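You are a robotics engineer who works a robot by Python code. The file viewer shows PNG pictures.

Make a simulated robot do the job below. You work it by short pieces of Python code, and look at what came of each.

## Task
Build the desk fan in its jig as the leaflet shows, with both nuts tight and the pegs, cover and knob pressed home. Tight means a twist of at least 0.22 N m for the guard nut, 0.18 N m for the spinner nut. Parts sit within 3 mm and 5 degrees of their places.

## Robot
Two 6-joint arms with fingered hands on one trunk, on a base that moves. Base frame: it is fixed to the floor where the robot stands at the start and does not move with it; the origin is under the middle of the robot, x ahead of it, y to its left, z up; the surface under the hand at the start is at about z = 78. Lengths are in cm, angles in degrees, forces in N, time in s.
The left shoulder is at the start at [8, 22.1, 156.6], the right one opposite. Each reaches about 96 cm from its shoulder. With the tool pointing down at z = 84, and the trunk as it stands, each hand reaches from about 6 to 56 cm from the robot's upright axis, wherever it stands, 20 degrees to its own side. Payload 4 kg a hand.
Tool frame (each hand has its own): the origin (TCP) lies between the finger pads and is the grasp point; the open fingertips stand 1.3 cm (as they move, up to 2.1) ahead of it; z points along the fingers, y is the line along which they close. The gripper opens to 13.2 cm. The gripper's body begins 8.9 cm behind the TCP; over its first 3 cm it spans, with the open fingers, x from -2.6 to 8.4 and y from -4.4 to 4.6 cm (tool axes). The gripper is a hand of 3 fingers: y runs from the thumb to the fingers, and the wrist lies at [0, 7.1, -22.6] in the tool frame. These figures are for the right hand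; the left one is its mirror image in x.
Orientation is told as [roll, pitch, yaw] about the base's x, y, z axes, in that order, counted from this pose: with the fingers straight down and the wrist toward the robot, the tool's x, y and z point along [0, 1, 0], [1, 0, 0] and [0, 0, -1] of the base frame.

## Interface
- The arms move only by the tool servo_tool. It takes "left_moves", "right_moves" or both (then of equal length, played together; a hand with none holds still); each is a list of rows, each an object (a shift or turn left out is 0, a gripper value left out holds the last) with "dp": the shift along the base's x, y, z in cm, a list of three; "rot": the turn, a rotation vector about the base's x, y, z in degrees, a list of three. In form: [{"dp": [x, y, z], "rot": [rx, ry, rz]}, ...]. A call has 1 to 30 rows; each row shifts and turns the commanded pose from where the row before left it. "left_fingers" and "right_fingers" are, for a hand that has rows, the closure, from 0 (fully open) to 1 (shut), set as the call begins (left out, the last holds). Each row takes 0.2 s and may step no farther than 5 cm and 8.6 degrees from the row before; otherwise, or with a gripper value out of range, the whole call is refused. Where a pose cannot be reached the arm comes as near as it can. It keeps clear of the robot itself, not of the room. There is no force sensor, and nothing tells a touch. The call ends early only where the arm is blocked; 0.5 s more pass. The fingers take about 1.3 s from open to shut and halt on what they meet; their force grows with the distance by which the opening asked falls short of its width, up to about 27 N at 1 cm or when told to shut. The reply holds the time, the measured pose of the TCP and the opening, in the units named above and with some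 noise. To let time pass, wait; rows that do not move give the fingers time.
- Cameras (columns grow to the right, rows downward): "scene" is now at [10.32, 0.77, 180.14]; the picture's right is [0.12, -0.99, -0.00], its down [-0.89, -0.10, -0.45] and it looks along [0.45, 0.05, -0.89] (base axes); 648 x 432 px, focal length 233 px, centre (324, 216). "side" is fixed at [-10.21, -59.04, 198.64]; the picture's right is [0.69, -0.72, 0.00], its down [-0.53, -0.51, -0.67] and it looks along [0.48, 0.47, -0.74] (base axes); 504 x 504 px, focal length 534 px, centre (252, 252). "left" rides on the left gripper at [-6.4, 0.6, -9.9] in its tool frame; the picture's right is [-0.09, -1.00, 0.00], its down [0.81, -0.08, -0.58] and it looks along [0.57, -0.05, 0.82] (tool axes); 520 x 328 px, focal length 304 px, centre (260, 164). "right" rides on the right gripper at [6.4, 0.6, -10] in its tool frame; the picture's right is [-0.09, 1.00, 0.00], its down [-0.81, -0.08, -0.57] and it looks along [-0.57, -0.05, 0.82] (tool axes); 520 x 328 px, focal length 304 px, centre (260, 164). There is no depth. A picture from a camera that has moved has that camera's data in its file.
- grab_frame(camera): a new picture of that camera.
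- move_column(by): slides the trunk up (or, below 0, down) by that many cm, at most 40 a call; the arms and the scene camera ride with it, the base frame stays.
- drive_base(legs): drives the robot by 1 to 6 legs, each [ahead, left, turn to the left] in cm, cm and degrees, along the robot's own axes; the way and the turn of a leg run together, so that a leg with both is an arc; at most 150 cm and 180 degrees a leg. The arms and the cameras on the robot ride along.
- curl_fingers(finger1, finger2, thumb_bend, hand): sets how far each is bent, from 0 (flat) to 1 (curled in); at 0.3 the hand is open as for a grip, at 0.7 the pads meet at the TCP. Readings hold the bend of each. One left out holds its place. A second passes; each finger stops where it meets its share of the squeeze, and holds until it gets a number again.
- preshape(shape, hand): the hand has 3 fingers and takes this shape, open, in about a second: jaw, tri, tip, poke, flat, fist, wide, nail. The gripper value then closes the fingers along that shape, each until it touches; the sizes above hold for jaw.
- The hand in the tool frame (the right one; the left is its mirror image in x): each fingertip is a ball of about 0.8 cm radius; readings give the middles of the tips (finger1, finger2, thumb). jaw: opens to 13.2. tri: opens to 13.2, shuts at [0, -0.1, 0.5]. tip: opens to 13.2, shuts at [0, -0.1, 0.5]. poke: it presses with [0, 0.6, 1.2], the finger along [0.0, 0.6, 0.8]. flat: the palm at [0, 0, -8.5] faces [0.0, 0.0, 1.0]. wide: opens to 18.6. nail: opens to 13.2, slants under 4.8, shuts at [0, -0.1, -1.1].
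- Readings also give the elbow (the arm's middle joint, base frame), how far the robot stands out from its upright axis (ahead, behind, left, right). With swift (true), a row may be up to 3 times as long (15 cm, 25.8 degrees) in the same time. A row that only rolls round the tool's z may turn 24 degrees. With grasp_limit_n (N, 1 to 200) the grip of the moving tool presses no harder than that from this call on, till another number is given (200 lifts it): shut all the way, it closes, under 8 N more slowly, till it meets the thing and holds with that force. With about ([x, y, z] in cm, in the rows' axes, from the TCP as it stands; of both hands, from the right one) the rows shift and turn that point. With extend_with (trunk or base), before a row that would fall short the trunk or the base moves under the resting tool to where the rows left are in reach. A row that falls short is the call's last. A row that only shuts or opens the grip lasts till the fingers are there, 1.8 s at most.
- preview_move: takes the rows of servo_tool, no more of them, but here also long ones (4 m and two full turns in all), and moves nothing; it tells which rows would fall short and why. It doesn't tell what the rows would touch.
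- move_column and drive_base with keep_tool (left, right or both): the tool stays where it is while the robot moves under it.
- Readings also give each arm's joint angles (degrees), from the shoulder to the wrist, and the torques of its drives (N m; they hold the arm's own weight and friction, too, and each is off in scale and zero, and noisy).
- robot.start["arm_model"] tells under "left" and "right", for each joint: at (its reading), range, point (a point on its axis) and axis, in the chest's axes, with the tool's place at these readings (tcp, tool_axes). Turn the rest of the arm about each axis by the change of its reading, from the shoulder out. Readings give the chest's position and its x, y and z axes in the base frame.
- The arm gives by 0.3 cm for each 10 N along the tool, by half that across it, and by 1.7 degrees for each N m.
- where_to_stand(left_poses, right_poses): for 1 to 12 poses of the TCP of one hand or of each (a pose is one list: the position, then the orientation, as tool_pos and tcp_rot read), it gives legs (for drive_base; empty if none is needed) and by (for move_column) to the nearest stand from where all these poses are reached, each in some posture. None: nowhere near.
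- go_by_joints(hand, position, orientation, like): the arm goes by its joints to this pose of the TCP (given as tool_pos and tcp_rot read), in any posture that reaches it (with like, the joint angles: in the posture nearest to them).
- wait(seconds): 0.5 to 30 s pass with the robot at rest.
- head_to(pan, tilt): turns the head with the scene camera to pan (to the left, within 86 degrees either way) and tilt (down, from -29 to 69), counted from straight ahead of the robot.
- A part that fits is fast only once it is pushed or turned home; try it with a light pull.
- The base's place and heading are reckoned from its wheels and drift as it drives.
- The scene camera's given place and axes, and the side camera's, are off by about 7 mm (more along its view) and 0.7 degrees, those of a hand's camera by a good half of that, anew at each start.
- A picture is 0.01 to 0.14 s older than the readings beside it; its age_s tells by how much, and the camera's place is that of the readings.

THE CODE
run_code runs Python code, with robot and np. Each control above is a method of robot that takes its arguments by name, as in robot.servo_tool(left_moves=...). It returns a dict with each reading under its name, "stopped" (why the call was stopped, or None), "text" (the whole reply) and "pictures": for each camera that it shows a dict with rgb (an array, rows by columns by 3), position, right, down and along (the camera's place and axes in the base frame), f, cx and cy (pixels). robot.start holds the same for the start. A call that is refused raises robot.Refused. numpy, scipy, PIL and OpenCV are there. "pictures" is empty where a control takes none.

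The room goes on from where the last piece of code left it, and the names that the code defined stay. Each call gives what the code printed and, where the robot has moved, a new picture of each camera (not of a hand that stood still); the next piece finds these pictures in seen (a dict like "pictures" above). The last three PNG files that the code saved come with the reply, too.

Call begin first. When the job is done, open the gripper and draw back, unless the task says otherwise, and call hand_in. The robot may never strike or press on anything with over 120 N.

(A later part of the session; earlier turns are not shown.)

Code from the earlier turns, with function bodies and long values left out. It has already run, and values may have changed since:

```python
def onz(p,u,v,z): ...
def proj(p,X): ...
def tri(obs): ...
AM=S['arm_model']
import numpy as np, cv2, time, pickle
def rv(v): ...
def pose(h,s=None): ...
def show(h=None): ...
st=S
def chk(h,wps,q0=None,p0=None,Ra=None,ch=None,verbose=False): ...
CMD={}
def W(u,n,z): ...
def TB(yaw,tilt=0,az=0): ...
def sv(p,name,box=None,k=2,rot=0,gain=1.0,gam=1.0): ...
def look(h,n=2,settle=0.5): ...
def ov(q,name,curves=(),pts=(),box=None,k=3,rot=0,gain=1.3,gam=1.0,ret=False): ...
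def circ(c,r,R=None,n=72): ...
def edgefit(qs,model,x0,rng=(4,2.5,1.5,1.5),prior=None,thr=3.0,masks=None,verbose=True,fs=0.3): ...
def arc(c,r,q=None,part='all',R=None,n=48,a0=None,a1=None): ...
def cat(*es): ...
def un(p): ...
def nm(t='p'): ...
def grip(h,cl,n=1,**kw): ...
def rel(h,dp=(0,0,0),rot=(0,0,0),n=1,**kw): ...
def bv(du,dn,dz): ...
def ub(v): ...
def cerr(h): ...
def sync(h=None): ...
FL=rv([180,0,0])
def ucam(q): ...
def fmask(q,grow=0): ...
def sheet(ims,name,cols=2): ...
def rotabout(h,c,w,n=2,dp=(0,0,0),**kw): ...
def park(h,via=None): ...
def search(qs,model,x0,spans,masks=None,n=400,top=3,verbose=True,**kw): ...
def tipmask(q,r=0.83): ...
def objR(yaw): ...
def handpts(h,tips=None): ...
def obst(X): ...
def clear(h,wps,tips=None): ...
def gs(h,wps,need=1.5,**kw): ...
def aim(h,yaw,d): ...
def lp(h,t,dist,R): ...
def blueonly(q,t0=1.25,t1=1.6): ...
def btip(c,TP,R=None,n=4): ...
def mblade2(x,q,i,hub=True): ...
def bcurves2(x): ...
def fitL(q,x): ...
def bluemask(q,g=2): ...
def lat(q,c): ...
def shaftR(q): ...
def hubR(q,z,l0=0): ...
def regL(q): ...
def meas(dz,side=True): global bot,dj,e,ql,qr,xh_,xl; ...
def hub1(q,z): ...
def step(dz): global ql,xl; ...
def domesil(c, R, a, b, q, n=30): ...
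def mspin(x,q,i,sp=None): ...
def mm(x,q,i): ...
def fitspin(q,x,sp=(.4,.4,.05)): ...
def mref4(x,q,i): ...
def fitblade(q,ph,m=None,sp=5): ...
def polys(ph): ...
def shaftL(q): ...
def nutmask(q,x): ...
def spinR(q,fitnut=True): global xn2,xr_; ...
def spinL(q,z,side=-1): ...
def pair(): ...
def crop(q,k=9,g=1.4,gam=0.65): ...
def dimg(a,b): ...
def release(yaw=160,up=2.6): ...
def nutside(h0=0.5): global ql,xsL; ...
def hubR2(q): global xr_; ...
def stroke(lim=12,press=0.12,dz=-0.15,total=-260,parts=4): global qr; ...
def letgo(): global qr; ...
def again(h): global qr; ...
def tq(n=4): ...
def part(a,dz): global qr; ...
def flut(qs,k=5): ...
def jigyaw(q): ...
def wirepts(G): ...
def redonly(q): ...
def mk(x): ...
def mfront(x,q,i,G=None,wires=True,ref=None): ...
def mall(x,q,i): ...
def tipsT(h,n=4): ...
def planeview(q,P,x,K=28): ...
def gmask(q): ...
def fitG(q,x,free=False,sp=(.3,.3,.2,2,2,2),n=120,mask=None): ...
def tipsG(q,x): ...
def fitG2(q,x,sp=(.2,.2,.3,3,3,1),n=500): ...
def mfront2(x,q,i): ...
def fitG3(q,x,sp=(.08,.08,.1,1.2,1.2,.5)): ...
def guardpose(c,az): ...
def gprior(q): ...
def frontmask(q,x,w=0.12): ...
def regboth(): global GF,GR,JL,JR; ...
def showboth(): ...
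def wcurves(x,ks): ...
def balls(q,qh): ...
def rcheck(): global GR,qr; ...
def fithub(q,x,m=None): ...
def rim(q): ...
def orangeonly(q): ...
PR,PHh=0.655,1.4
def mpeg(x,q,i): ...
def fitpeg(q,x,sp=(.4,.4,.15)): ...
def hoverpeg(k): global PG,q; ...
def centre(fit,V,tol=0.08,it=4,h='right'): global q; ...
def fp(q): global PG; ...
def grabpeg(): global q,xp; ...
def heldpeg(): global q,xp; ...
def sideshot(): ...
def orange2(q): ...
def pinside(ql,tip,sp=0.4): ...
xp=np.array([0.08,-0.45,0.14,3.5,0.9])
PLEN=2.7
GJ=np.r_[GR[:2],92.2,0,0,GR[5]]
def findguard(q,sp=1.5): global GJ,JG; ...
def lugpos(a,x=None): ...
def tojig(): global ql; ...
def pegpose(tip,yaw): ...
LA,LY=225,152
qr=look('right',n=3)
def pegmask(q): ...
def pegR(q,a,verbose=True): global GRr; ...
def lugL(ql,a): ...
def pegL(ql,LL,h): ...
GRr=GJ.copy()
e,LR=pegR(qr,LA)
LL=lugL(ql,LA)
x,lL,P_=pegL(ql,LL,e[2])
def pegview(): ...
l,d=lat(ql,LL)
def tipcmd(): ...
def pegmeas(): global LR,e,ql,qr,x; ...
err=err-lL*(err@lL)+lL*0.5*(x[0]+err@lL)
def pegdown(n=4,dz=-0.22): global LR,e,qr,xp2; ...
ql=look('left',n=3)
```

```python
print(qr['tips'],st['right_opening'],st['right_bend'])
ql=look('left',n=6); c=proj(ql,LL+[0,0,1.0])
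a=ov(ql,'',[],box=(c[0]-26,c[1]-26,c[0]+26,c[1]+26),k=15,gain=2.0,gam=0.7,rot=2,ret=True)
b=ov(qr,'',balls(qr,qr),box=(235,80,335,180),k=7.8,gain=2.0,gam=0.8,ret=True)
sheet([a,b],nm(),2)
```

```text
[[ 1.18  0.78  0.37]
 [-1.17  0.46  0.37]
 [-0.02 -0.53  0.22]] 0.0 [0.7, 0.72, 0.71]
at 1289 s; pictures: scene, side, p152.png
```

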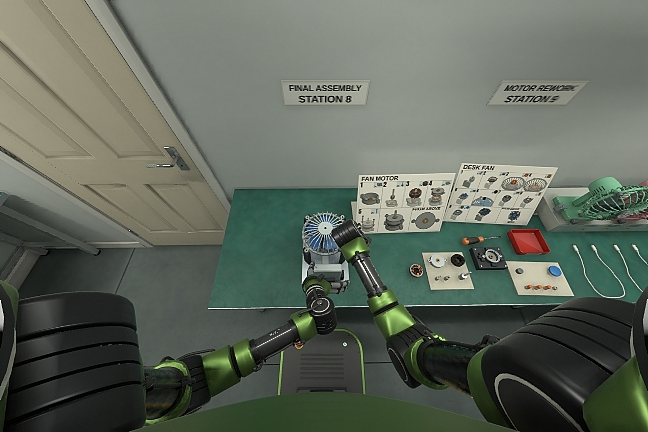

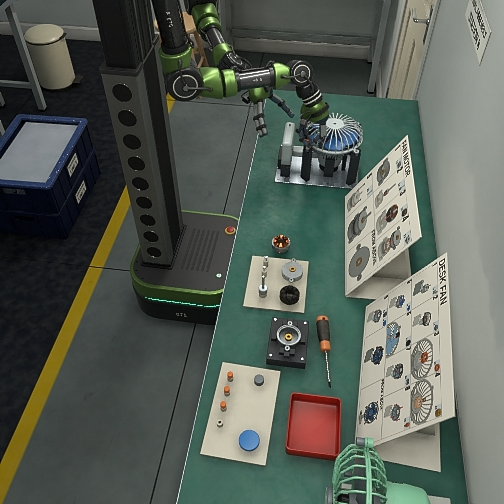

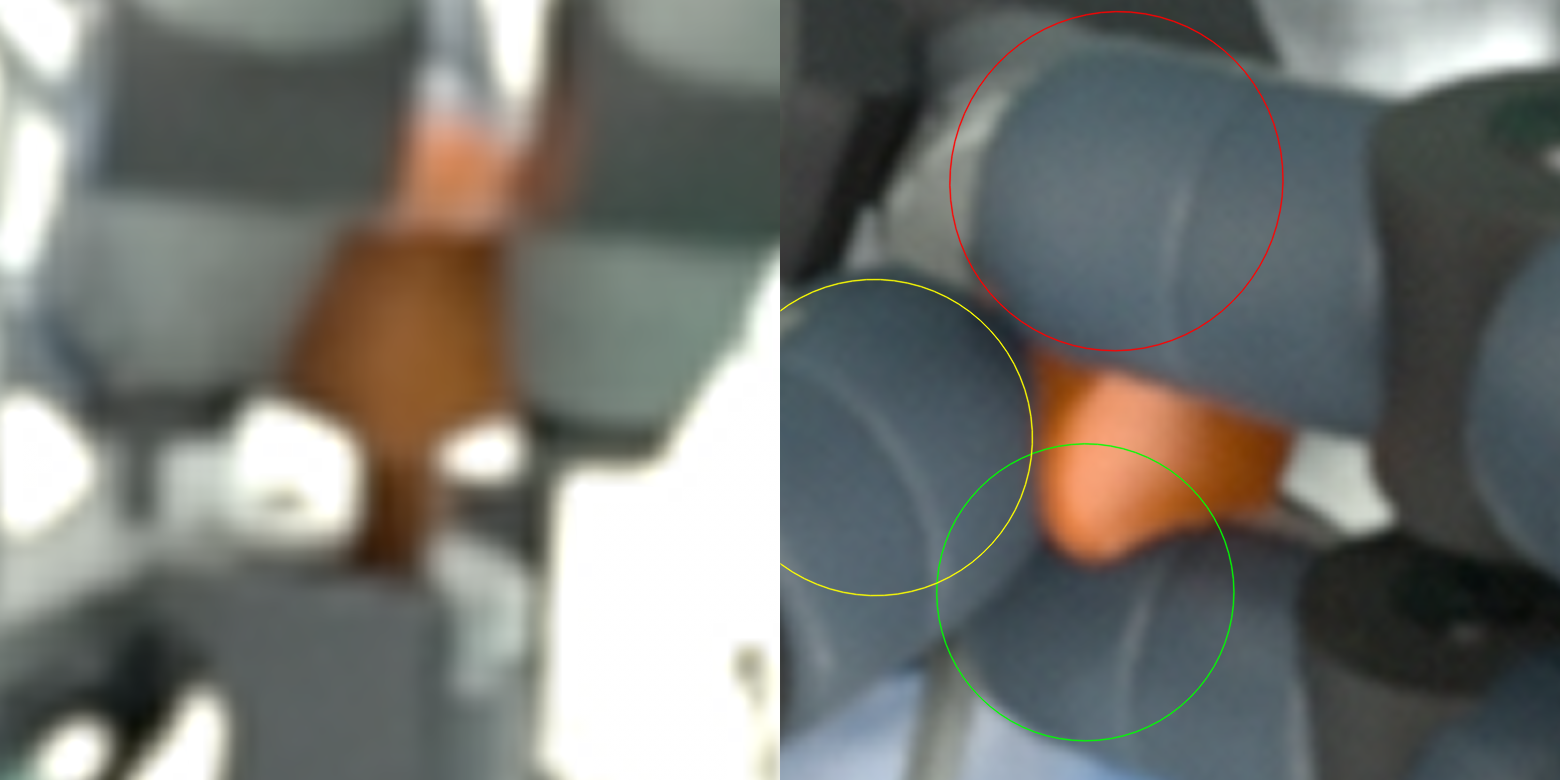

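```python
def look2():
    global qr,ql
    qr=look('right',n=2); ql=look('left',n=5); c=proj(ql,LL+[0,0,1.0]); print(qr['tips'].tolist(),cerr('right'))
    return [ov(ql,'',[np.array([LL,LL+[0,0,2.5]])],box=(c[0]-26,c[1]-26,c[0]+26,c[1]+26),k=10,gain=2.0,gam=0.7,rot=2,ret=True),ov(qr,'',[],box=(235,80,335,180),k=5.2,gain=2.0,gam=0.8,ret=True)]
piv=tipcmd()+[0,0,0.15]; ims=[]
for i in range(2):
    Rw=CMD['right'][1]@FL
    rotabout('right',piv,Rw[:,0]*-4.0,n=3,dp=Rw[:,1]*0.12*np.array([1,1,0])); ims+=look2()
sheet(ims,nm(),2)
```

```text
[[1.25, 0.58, 0.33], [-1.14, 0.47, 0.47], [0.04, -0.28, 0.16]] [-0.07 -0.1   0.18 -0.08  0.07 -0.12]
[[1.25, 0.58, 0.33], [-1.19, 0.46, 0.53], [-0.1, -0.27, 0.22]] [-0.   -0.31  0.12  0.23  0.06 -0.25]
at 1293 s; pictures: scene, right, side, p153.png
```

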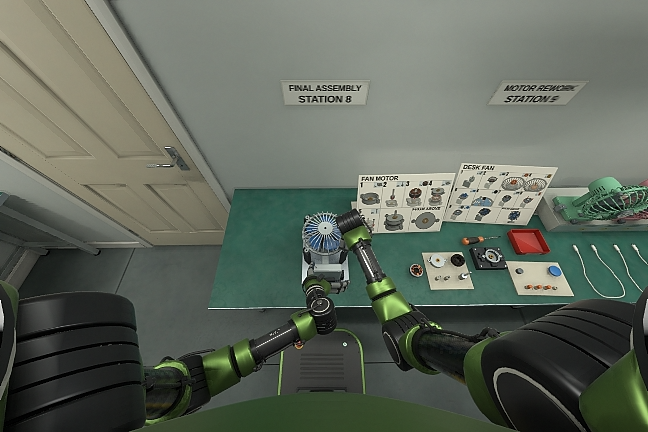

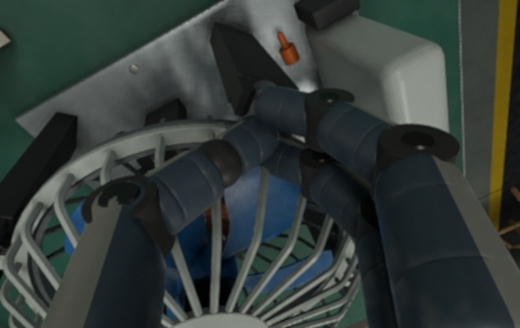

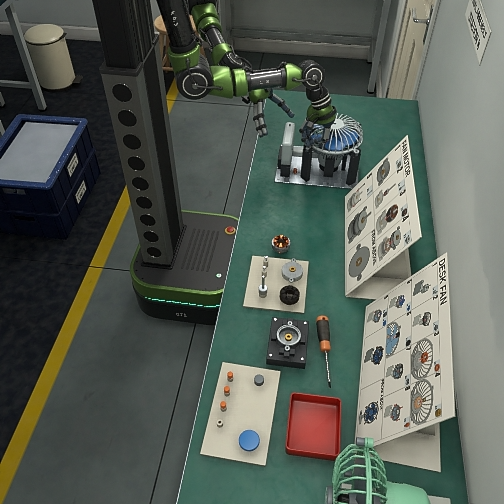

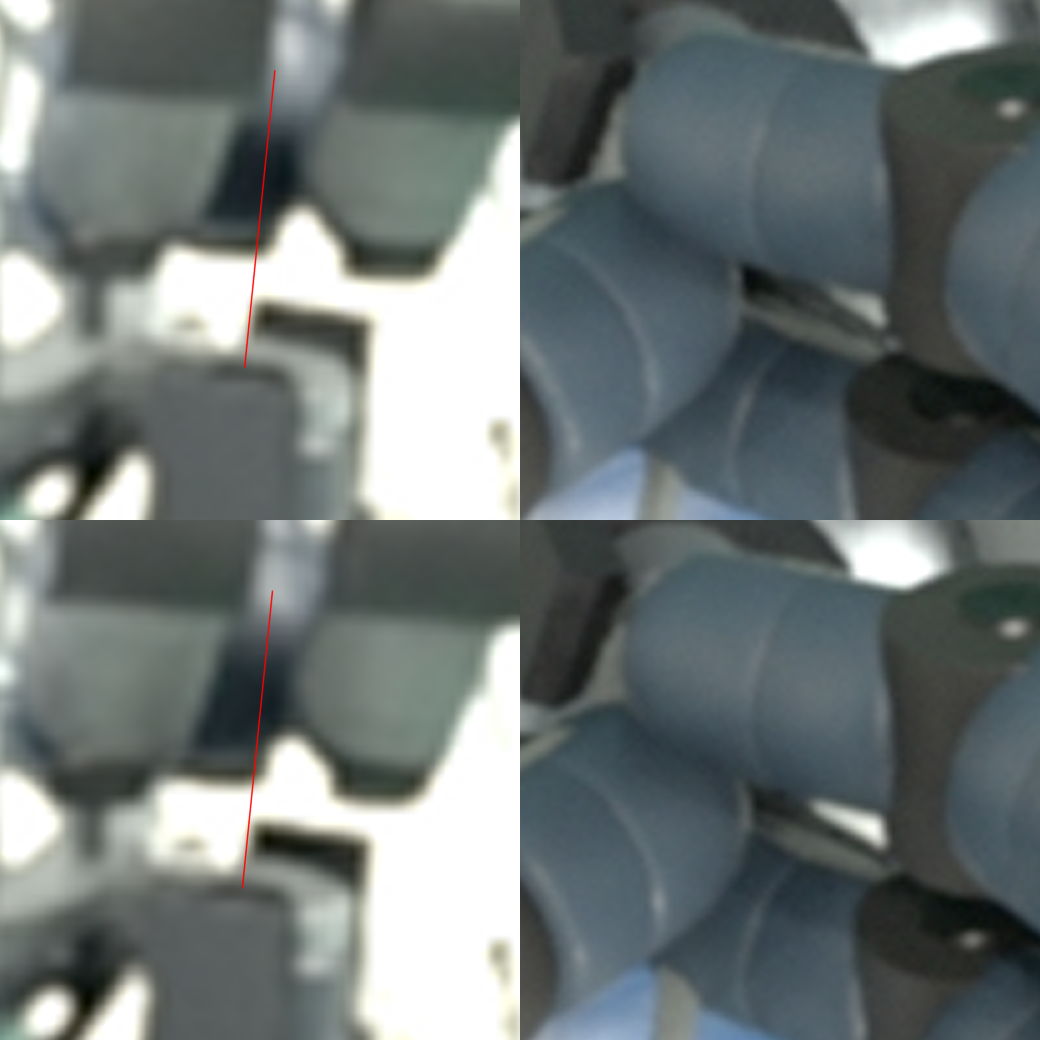

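```python
QD=qr
rel('right',[0,0,4],n=4); grip('right',0.0,n=4,grasp_limit_n=5); sync('right')
p,R=CMD['left']; gs('left',[(p+bv(4,0,8),R)],need=1); park('left')
D0=onz(QD,288,48,79.6); print(un(D0),un(D0)-un(np.r_[GJ[:2],0]))
dq=[]
for yaw,d,dist in [(150,bv(0.35,0.1,-1),33),(140,bv(1,0.15,-0.9),27)]:
    R=aim('right',yaw,d); p=lp('right',D0,dist,R); wp=[(p+bv(0,0,4),R),(p,R)] if not dq else [(p+bv(0,0,7),R),(p,R)]
    print(un(p),chk('right',wp),clear('right',wp))
    try: gs('right',wp,need=1.0); dq.append(look('right',n=3))
    except Exception as ex: print(ex)
sheet([ov(q_,'',[],pts=[D0],k=2,gain=1.3,ret=True) for q_ in dq],nm(),1)
```

```text
grip 0.0 open 13.19 [[1.16, 7.42, 0.46], [-1.21, 7.38, 0.61], [0.03, -7.52, 0.39]] [0.3, 0.3, 0.28]
[104.12  31.37  79.6 ] [ -5.62 -11.58  79.6 ]
[96.8  29.18 99.3 ] (np.float64(0.0), np.float64(22.3), array([ -26.,   -4.,    0.,  102.,  -34.,  -87., -135.])) 0.5
clearance 0.5
[92.7  29.48 89.34] (np.float64(0.0), np.float64(20.1), array([   1.,   -7.,    0.,   90.,    1.,  -60., -152.])) 0.7
clearance 0.7
Traceback (most recent call last):
  File "code204", line 11, in <module>
    sheet([ov(q_,'',[],pts=[D0],k=2,gain=1.3,ret=True) for q_ in dq],nm(),1)
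    ~~~~~^^^^^^^^^^^^^^^^^^^^^^^^^^^^^^^^^^^^^^^^^^^^^^^^^^^^^^^^^^^^^^^^^^^
  File "code44", line 4, in sheet
    _sheet0(ims,name,cols); im=Image.open(name)
    ~~~~~~~^^^^^^^^^^^^^^^
ValueError: max() iterable argument is empty
at 1299 s; pictures: scene, right, left, side
```

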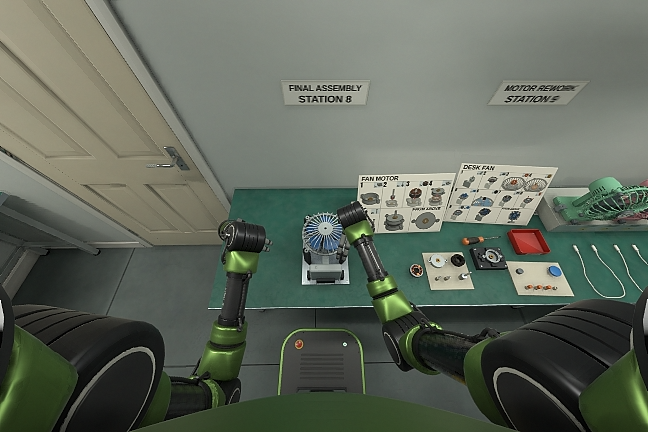

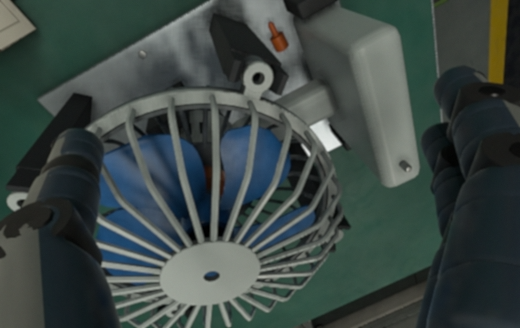

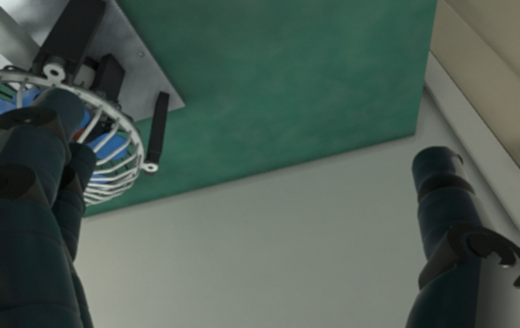

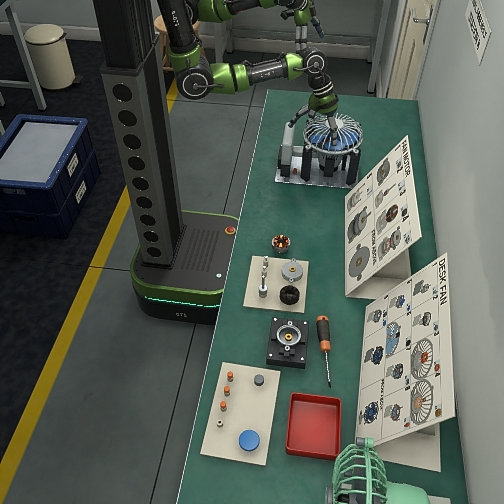

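```python
import inspect
names=['gc','gs','clear','rel','tmove','park','trip','drive_to','aim','lp','place_tool','look','grab','tri','hoverpeg','grabpeg','heldpeg','mpeg','fitpeg','pegpose','tipcmd','pegR','lugL','pegL','pinside','pegmeas','pegview','pegdown','grip','tojig','findmat','findguard','partpos','sv','ov','sheet','TB','lat','balls','cl_for','tqavg','wrench','sync','chk','show','upd','pose','rotabout']
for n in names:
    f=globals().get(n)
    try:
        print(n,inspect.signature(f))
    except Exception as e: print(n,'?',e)
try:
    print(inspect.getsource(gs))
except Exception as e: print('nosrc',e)
show()
```

```text
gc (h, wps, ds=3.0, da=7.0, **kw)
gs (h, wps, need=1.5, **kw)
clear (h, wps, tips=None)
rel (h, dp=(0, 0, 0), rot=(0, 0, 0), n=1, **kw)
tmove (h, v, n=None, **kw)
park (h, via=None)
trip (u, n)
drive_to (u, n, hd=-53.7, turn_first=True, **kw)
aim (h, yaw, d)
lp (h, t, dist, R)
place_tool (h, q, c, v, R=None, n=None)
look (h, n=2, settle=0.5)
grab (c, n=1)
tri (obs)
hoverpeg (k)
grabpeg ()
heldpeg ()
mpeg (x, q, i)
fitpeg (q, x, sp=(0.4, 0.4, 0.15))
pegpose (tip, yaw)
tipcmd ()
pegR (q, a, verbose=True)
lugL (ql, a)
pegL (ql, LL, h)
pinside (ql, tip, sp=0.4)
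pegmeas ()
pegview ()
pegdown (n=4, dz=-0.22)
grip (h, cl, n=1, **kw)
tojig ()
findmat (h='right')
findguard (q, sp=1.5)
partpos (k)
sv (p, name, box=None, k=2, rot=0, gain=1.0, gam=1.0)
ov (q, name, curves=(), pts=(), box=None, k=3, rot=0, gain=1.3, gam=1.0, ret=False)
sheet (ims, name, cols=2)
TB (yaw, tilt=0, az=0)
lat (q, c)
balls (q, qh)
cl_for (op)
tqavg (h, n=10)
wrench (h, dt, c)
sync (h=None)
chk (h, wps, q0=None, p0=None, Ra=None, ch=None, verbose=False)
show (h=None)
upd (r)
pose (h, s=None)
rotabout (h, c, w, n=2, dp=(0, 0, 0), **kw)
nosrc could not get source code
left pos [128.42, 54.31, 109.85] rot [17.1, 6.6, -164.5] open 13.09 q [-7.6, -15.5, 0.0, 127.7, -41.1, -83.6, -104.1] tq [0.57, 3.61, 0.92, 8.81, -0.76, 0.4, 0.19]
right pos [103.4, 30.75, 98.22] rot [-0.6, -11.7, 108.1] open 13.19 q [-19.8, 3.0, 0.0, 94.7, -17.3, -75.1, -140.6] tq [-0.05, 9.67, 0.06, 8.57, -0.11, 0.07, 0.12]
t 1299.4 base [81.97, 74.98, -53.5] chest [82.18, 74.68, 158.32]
at 1299 s; pictures: none, as the robot has not moved
```

```python
r=rel('right',dp=(0,0,8),n=4)
show('right')
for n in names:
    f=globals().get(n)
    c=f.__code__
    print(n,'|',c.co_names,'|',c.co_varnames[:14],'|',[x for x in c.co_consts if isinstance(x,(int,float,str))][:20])
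```

```text
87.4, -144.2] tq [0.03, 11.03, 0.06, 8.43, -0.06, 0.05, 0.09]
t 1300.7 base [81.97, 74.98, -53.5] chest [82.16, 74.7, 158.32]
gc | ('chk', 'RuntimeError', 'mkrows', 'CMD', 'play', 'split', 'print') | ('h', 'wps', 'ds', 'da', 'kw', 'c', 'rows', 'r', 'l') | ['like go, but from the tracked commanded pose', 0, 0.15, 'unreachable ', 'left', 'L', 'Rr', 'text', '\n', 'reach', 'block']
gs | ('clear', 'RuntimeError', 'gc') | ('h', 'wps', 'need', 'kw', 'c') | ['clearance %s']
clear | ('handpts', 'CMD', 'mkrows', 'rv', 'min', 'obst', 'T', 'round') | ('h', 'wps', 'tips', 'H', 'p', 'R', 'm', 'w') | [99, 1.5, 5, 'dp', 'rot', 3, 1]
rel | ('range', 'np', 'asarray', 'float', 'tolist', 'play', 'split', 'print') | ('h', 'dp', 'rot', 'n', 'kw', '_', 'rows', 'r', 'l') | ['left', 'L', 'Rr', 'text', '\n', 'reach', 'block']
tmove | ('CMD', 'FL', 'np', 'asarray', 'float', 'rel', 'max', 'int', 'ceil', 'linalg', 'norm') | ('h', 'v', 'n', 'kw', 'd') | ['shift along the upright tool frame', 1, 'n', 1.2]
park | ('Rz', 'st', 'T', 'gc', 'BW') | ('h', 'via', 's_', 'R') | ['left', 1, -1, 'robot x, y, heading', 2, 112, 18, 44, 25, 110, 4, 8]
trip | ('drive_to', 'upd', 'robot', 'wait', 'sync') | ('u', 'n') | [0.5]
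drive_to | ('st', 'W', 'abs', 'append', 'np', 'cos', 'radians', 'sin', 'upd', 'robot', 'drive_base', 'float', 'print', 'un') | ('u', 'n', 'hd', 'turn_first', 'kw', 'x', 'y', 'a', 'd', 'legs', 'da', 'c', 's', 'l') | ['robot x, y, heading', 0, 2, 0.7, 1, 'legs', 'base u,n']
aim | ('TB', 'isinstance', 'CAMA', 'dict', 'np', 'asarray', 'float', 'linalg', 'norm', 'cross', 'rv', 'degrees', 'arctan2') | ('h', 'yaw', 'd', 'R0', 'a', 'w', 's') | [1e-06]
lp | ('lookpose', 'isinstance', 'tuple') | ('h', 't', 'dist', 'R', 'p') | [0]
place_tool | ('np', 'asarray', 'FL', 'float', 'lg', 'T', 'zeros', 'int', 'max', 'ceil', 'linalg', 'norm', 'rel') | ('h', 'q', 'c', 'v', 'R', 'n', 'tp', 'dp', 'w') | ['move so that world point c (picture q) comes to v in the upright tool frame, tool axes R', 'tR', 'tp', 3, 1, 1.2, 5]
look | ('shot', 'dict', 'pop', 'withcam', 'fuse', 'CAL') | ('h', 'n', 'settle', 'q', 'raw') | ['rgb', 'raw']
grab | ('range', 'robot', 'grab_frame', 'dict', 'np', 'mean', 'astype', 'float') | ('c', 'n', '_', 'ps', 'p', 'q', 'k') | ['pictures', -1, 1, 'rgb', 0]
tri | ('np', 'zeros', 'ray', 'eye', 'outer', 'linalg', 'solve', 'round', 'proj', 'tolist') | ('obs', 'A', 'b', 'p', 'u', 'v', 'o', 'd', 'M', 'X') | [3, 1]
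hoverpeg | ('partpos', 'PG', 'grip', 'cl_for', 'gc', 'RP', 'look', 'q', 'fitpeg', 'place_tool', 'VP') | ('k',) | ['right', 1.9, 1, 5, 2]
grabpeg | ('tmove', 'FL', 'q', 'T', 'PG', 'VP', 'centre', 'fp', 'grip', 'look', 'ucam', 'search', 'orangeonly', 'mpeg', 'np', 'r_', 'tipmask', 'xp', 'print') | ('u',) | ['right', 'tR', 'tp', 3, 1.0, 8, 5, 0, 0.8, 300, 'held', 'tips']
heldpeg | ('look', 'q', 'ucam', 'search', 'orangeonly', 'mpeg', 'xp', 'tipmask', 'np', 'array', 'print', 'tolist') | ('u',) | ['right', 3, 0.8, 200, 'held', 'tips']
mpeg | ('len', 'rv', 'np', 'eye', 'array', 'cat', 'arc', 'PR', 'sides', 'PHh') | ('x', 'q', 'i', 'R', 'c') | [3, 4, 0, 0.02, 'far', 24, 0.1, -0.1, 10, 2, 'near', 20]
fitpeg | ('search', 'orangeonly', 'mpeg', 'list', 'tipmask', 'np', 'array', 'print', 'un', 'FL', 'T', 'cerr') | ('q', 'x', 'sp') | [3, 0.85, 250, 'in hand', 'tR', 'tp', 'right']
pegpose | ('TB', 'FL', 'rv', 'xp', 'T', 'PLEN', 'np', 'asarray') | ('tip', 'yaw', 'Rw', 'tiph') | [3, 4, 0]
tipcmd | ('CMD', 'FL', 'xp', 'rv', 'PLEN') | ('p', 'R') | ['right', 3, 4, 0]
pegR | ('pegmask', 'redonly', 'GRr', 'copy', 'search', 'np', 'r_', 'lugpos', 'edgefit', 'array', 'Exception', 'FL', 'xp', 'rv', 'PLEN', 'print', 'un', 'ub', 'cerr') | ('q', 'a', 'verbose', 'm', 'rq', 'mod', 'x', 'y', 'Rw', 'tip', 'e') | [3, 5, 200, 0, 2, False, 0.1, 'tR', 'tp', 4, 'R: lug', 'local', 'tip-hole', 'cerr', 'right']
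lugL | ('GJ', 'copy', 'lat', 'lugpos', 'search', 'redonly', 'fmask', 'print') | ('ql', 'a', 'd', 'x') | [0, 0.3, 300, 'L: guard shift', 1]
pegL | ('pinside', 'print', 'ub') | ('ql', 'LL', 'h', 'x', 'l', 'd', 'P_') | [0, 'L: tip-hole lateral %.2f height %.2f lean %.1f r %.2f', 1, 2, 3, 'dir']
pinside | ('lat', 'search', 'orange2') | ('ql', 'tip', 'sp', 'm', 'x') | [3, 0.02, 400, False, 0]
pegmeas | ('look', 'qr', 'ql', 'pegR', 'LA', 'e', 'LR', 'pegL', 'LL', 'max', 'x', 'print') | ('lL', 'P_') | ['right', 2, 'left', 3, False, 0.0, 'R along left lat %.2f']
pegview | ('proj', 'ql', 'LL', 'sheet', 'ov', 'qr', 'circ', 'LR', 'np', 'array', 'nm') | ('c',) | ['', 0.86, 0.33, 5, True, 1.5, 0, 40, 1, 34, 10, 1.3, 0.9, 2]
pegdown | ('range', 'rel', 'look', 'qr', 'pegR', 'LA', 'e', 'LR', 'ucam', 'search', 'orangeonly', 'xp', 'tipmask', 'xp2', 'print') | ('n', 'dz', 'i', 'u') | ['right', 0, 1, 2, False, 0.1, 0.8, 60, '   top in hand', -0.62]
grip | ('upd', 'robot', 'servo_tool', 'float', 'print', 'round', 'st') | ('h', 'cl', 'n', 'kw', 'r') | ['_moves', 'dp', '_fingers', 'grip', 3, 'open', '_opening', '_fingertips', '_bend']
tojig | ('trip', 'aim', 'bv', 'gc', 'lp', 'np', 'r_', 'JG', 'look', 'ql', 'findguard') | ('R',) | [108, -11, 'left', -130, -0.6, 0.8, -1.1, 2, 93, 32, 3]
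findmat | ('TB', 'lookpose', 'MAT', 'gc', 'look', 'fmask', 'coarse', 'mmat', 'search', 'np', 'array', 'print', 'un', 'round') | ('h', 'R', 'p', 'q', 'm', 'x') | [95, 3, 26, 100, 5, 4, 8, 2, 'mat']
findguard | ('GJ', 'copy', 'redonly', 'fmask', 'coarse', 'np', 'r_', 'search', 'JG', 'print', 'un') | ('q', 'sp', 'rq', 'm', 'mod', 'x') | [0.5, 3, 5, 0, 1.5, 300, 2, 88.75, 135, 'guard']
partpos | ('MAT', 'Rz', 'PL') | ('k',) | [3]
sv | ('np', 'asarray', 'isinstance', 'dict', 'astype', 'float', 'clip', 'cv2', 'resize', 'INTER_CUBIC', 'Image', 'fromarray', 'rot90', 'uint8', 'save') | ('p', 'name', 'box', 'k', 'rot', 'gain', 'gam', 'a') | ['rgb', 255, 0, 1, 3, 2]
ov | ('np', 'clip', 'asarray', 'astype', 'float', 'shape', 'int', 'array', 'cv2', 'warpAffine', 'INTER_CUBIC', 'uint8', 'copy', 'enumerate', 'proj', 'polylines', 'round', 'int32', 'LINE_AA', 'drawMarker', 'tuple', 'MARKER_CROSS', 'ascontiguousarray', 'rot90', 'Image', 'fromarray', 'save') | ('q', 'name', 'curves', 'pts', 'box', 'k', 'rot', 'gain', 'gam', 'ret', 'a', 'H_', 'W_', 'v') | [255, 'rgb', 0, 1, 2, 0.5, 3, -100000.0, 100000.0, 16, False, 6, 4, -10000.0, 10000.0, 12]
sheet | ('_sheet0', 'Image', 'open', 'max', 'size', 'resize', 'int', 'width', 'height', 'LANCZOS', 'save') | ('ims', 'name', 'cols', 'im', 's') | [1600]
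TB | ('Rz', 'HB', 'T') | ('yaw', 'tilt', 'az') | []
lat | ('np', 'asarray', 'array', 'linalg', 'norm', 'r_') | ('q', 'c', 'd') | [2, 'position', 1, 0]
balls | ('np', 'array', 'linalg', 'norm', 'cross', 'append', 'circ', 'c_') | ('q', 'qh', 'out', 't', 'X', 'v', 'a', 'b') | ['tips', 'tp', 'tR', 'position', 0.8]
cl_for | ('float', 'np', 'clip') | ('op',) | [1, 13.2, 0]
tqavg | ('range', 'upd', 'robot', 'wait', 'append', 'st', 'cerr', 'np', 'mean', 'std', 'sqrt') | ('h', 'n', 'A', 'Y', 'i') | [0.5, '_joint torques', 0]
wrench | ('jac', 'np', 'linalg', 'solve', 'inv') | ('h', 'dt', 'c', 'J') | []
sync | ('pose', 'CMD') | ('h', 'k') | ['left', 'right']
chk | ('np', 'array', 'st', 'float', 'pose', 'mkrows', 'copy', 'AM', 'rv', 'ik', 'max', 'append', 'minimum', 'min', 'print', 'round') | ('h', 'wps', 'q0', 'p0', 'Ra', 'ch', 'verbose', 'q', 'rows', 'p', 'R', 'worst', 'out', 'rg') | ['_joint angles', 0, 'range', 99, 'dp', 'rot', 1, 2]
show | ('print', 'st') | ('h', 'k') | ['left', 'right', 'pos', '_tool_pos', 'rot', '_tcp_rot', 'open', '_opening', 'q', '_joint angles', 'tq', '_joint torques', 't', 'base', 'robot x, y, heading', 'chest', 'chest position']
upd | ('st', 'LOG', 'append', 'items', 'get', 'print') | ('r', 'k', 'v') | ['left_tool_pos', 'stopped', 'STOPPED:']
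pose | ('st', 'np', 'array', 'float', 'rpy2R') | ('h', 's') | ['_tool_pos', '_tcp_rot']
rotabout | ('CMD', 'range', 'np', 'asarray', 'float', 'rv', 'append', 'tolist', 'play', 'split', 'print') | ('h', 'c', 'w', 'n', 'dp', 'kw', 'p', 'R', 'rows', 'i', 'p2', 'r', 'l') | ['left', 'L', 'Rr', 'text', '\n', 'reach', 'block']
at 1301 s; pictures: scene, right, side
```

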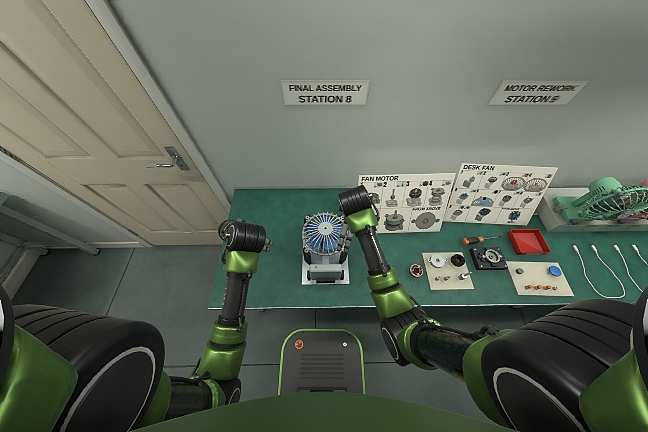

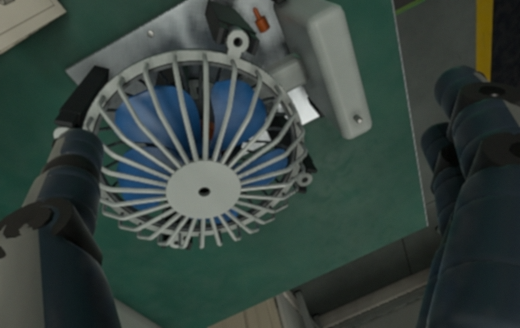

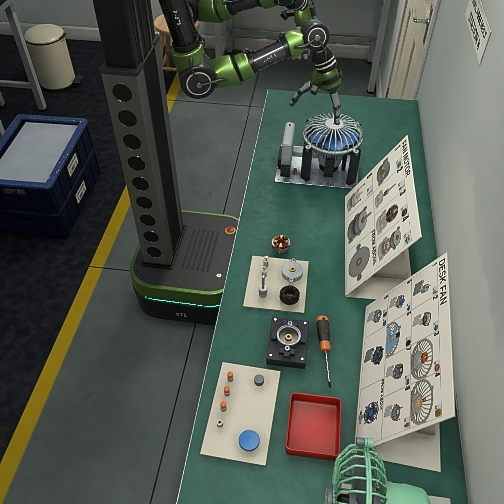

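```python
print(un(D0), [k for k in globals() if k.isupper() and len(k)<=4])
import dis
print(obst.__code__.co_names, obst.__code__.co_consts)
R=aim('right',160,bv(0.62,0.05,-0.78))
p=lp('right',D0,27,R)
print(un(p),clear('right',[(p,R)]),chk('right',[(p,R)]))
```

```text
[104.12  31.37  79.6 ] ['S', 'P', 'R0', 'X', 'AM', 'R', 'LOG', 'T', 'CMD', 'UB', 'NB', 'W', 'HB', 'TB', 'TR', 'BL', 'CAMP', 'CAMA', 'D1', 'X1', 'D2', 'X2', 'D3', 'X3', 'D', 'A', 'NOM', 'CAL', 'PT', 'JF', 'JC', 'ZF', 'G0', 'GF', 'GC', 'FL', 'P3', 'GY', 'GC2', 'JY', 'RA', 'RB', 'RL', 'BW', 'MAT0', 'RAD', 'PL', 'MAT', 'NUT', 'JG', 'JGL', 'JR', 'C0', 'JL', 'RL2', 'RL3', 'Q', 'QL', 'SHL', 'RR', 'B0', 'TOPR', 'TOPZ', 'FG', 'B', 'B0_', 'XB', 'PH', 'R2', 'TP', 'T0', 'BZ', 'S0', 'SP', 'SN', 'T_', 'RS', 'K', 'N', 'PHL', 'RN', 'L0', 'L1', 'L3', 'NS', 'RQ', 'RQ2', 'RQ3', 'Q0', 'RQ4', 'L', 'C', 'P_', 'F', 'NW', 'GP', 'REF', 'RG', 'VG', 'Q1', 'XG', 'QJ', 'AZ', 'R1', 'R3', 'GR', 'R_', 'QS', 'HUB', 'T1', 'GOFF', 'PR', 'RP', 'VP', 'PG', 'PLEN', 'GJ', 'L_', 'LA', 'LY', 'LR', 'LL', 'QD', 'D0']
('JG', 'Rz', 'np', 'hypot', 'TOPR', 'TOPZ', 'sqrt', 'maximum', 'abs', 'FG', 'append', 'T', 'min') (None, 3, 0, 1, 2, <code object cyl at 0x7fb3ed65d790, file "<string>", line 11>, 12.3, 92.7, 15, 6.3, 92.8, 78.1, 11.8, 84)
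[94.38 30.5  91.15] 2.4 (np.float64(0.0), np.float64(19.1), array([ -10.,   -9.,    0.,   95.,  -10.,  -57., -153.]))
at 1301 s; pictures: none, as the robot has not moved
```

```python
p=lp('right',D0,29,R)
gs('right',[(p+[0,0,12],R),(p,R)],need=1.5)
q=look('right',3); QD1=q
c=proj(q,D0); print(c)
sv(q,'a.png',k=2,gain=1.5)
show('right')
```

```text
[259.73 155.04]
right pos [92.94, 30.78, 93.02] rot [-3.7, -9.6, 113.9] open 13.19 q [-7.6, -10.8, 0.0, 99.9, -8.6, -59.6, -155.9] tq [-0.17, 6.12, -0.18, 8.34, 0.01, 0.21, 0.13]
t 1303.4 base [81.97, 74.98, -53.5] chest [82.01, 74.92, 158.32]
at 1303 s; pictures: scene, right, side, a.png
```

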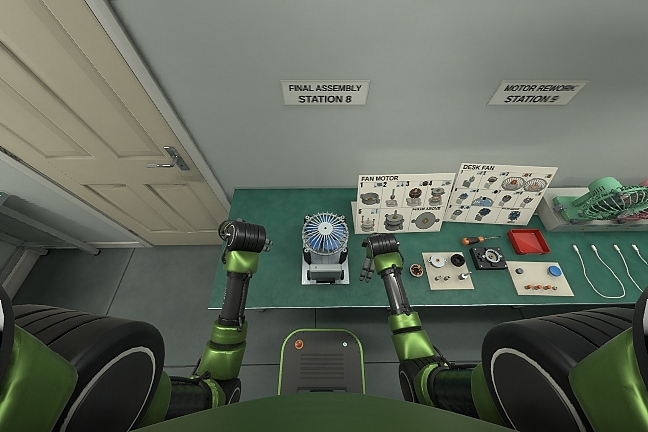

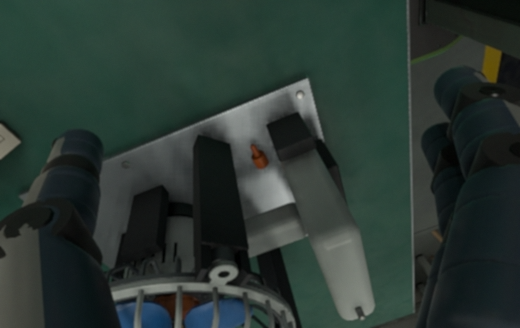

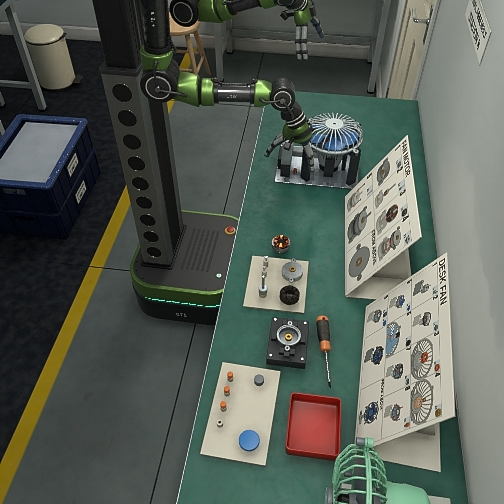

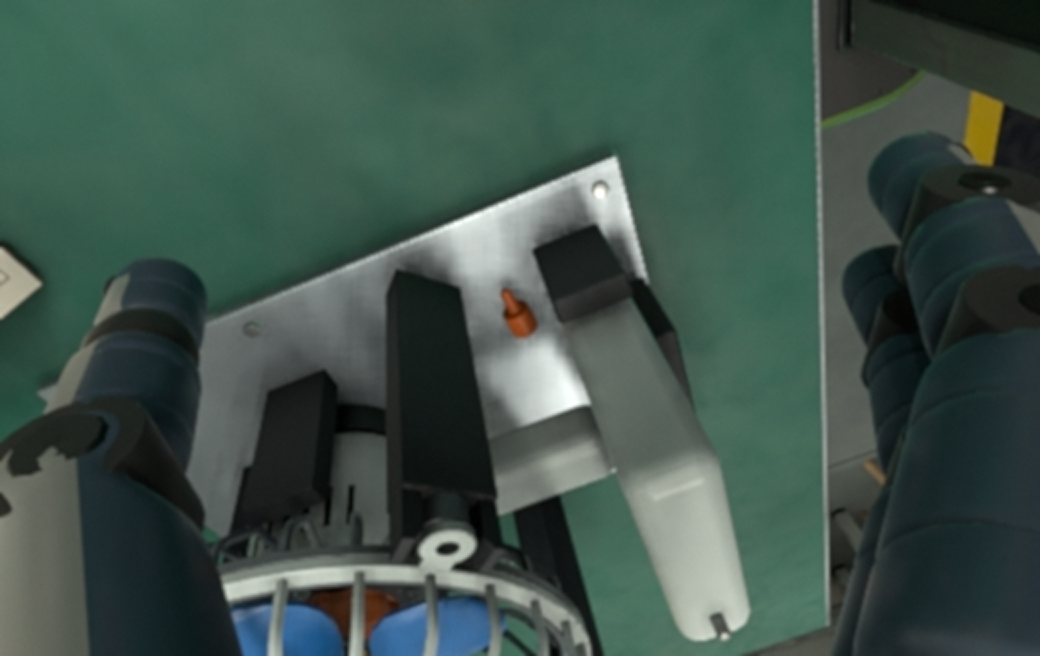

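```python
R=aim('right',160,bv(0.85,0.05,-0.5))
p=lp('right',D0,27,R)
print(un(p),clear('right',[(p,R)]),chk('right',[(p,R)])[:2])
R_b=aim('right',165,bv(0.3,0.05,-0.95))
p_b=lp('right',D0,33,R_b)
print(un(p_b),clear('right',[(p_b,R_b)]),chk('right',[(p_b,R_b)])[:2])
print(np.round(R,2))
```

```text
[90.88 30.51 86.87] 5.9 (np.float64(2.46), np.float64(0.0))
[97.35 30.21 99.58] 4.3 (np.float64(0.0), np.float64(20.8))
[[-0.83 -0.49  0.28]
 [-0.38  0.85  0.36]
 [-0.41  0.19 -0.89]]
at 1303 s; pictures: none, as the robot has not moved
```

```python
gs('right',[(p_b,R_b)],need=1.5)
QD2=look('right',3); sv(QD2,'a.png',box=(160,60,400,260),k=4,gain=1.5)
R=aim('right',150,bv(0.8,0.0,-0.58))
p=lp('right',D0,26,R)
print(un(p),clear('right',[(p,R)]),chk('right',[(p,R)])[:2])
try:
    gs('right',[(p,R)],need=1.5)
    QD3=look('right',3); sv(QD3,'b.png',box=(160,60,400,260),k=4,gain=1.5)
except Exception as e: print(e)
sv(QD1,'c.png',box=(160,60,400,260),k=4,gain=1.5)
```

```text
[92.44 31.21 87.55] 3.6 (np.float64(0.0), np.float64(1.4))
at 1309 s; pictures: scene, right, side, a.png, b.png, c.png
```

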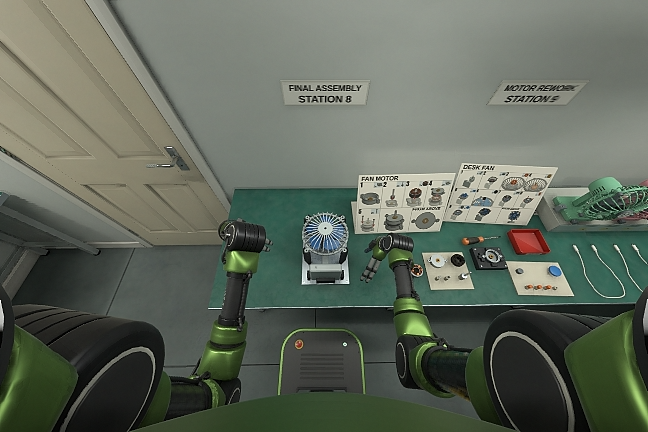

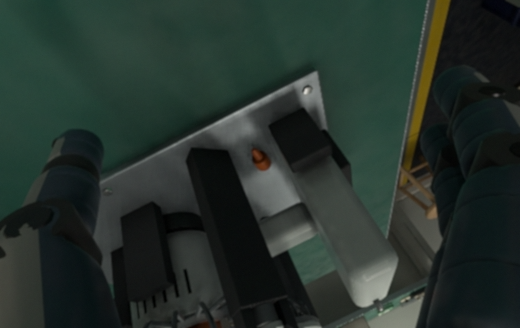

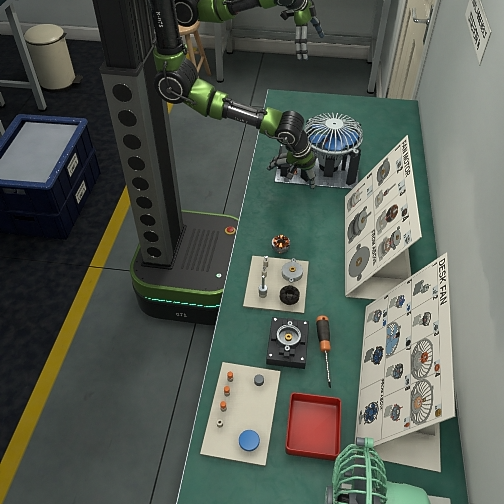

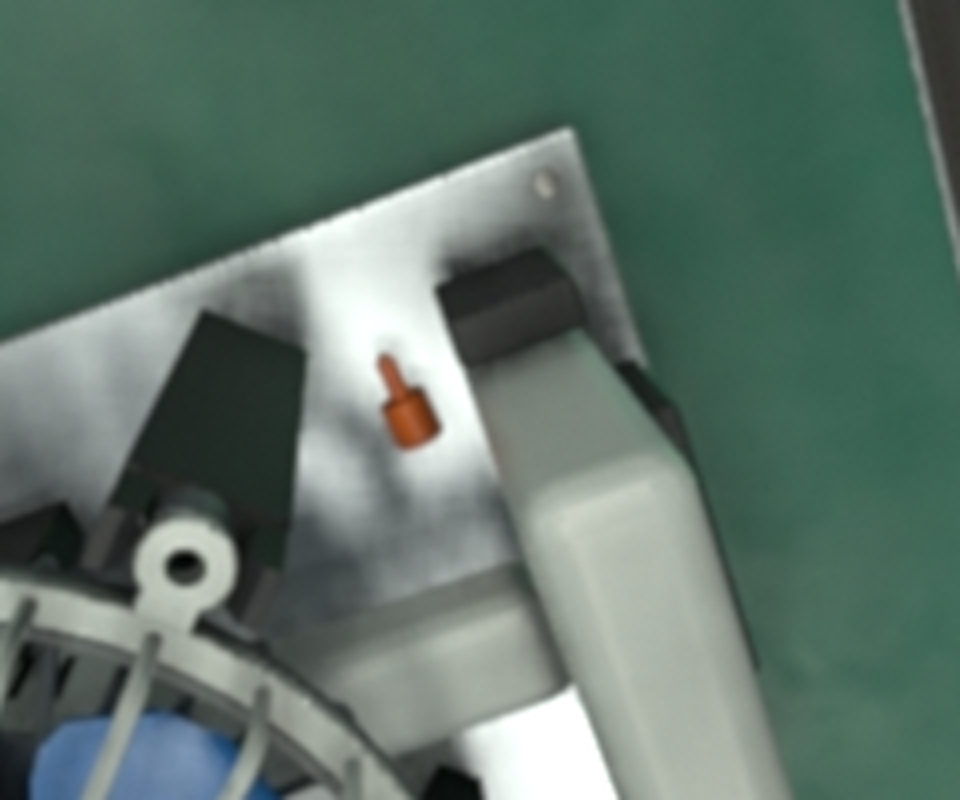

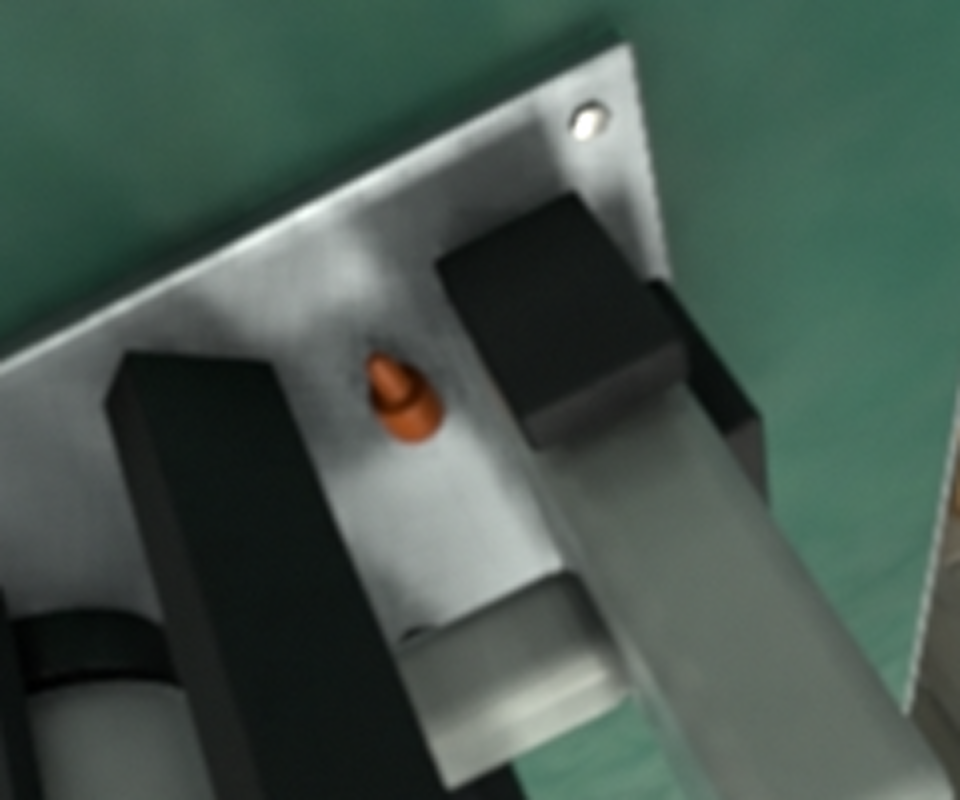

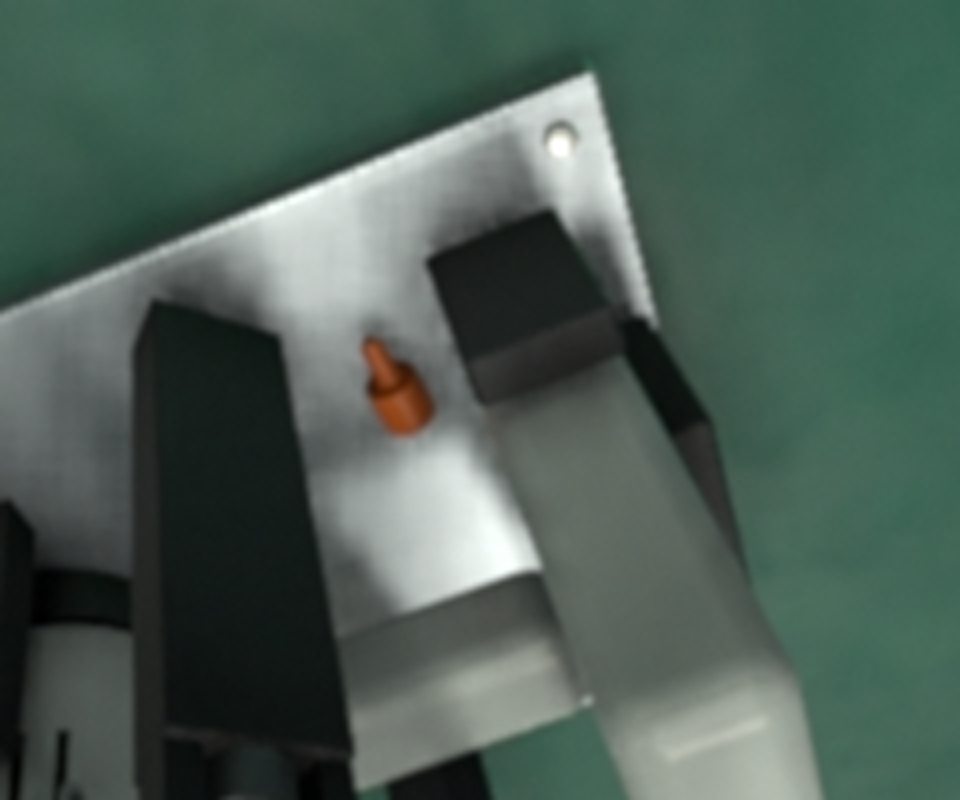

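```python
def px(x,y): return (160+x/4-0.375,60+y/4-0.375)
feat={
'platecorner':[(572,128),(630,42),(594,70)],
'blk_bot_in':[(437,287),(436,264),(428,261)],
'blk_bot_out':[(541,248),(572,192),(551,209)],
'blk_top_in_front':[(452,320),(523,415),(469,358)],
'blk_top_in_back':[(470,367),(535,450),(485,404)],
'post_bot_a':[(205,311),(126,351),(154,300)],
'post_bot_b':[(306,351),(272,362),(279,336)],
'pintip':[(385,356),(377,354),(372,340)],
'headctr':[(411,420),(410,412),(401,401)],
}
for k,v in feat.items():
    X_=tri([(QQ,*px(*a)) for QQ,a in zip((QD2,QD3,QD1),v)])
    print(k,un(X_[0]) if isinstance(X_,tuple) else un(X_), X_[1] if isinstance(X_,tuple) else '')
```

```text
platecorner [98.84 24.98 78.58] [[0.0, -0.1], [0.0, -0.3], [-0.0, 0.4]]
blk_bot_in [101.62  29.75  78.91] [[-0.3, 0.3], [0.5, -0.1], [-0.0, -0.2]]
blk_bot_out [101.56  26.71  78.82] [[0.1, -0.0], [0.1, -0.1], [-0.2, 0.1]]
blk_top_in_front [101.56  29.69  83.04] [[-0.5, 0.1], [0.6, -0.6], [-0.0, 0.3]]
blk_top_in_back [102.81  29.68  83.06] [[-0.8, 0.3], [0.8, -0.5], [0.1, 0.0]]
post_bot_a [100.14  35.88  78.71] [[-0.3, 0.1], [0.2, -0.1], [0.2, -0.0]]
post_bot_b [102.07  33.63  78.93] [[0.1, 0.1], [-0.1, 0.3], [-0.0, -0.3]]
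pintip [102.84  31.63  79.33] [[0.1, 0.1], [0.1, 0.2], [-0.1, -0.2]]
headctr [104.67  31.55  79.66] [[-0.0, -0.1], [-0.0, -0.2], [0.0, 0.3]]
at 1309 s; pictures: none, as the robot has not moved
```

```python
feat={
'neck_top_corner':[(527,622),(590,680),(553,660)],
'neck_bot_corner':[(522,565),(570,571),(540,572)],
}
for k,v in feat.items():
    X_=tri([(QQ,*px(*a)) for QQ,a in zip((QD2,QD3,QD1),v)]); print(k,un(X_[0]),X_[1])
print(np.round([ub(TB(-90)[:,i]) for i in range(3)],2))
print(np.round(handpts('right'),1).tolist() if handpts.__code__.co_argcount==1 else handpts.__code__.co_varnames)
for t in (5,15):
    R=rv(bv(0,1,0)*t)@TB(-90)
    print(np.round(ub(R[:,2]),2))
    pm=W(88,27,95)
    w=[(pm,TB(150)),(pm,TB(60)),(pm,TB(-20)),(pm,R),(W(98,31.6,79),R)]
    print(chk('right',w,verbose=False))
print(st['right_fingertips'],st['right_bend'])
```

```text
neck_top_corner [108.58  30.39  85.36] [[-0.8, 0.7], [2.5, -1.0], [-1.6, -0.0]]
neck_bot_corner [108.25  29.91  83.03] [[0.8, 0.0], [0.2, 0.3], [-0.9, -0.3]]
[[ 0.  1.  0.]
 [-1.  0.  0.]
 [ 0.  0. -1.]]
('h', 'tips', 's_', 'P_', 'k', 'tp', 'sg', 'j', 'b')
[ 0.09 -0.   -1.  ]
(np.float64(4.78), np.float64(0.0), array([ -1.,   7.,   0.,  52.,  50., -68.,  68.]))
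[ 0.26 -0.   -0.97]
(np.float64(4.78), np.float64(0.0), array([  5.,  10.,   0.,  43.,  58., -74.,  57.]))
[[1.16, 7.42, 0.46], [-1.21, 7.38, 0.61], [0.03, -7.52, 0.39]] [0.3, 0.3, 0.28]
at 1309 s; pictures: none, as the robot has not moved
```

```python
R=rv(bv(0,1,0)*12)@TB(-90)
print(AM['right']['range'] if isinstance(AM,dict) and 'right' in AM and isinstance(AM['right'],dict) else type(AM))
for pm in (W(88,27,95),W(86,27,88),W(86,22,86),W(80,25,90)):
    w=[(pm,TB(150)),(pm,TB(60)),(pm,TB(-20)),(pm,R),(W(98,31.6,79),R)]
    print(un(pm),[np.round(chk('right',w[:k+1])[:2],1).tolist() for k in range(5)])
def R2rpy_(R):
    from scipy.spatial.transform import Rotation as Ro
    R0_=np.array([[0,1,0],[1,0,0],[0,0,-1.]]).T
    return Ro.from_matrix(R@R0_.T).as_euler('xyz',degrees=True)
print(R2rpy_(pose('right')[1]), st['right_tcp_rot'])
r=robot.where_to_stand(right_poses=[list(map(float,np.r_[W(98,31.6,79),R2rpy_(R)])),list(map(float,np.r_[W(90,31.6,90),R2rpy_(R)]))])
print(r['text'])
```

```text
[[-107.0, 107.0], [-66.0, 124.0], [0.0, 0.0], [2.0, 147.0], [-164.0, 164.0], [-115.0, 115.0], [-172.0, 172.0]]
[88. 27. 95.] [[0.0, 8.2], [0.0, 0.0], [4.8, 0.0], [4.8, 0.0], [4.8, 0.0]]
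[86. 27. 88.] [[0.0, 6.9], [0.0, 6.9], [1.2, 0.0], [1.2, 0.0], [1.2, 0.0]]
[86. 22. 86.] [[0.0, 6.7], [0.0, 6.7], [0.2, 0.0], [0.2, 0.0], [0.2, 0.0]]
[80. 25. 90.] [[0.0, 4.4], [0.0, 4.4], [2.3, 0.0], [2.4, 0.0], [2.4, 0.0]]
[-18.1 -18.8 115.6] [-18.1, -18.8, 115.6]
legs: [[7.5, 0.0, 0.0]]
by: -10.0
at 1309 s; pictures: scene, side
```

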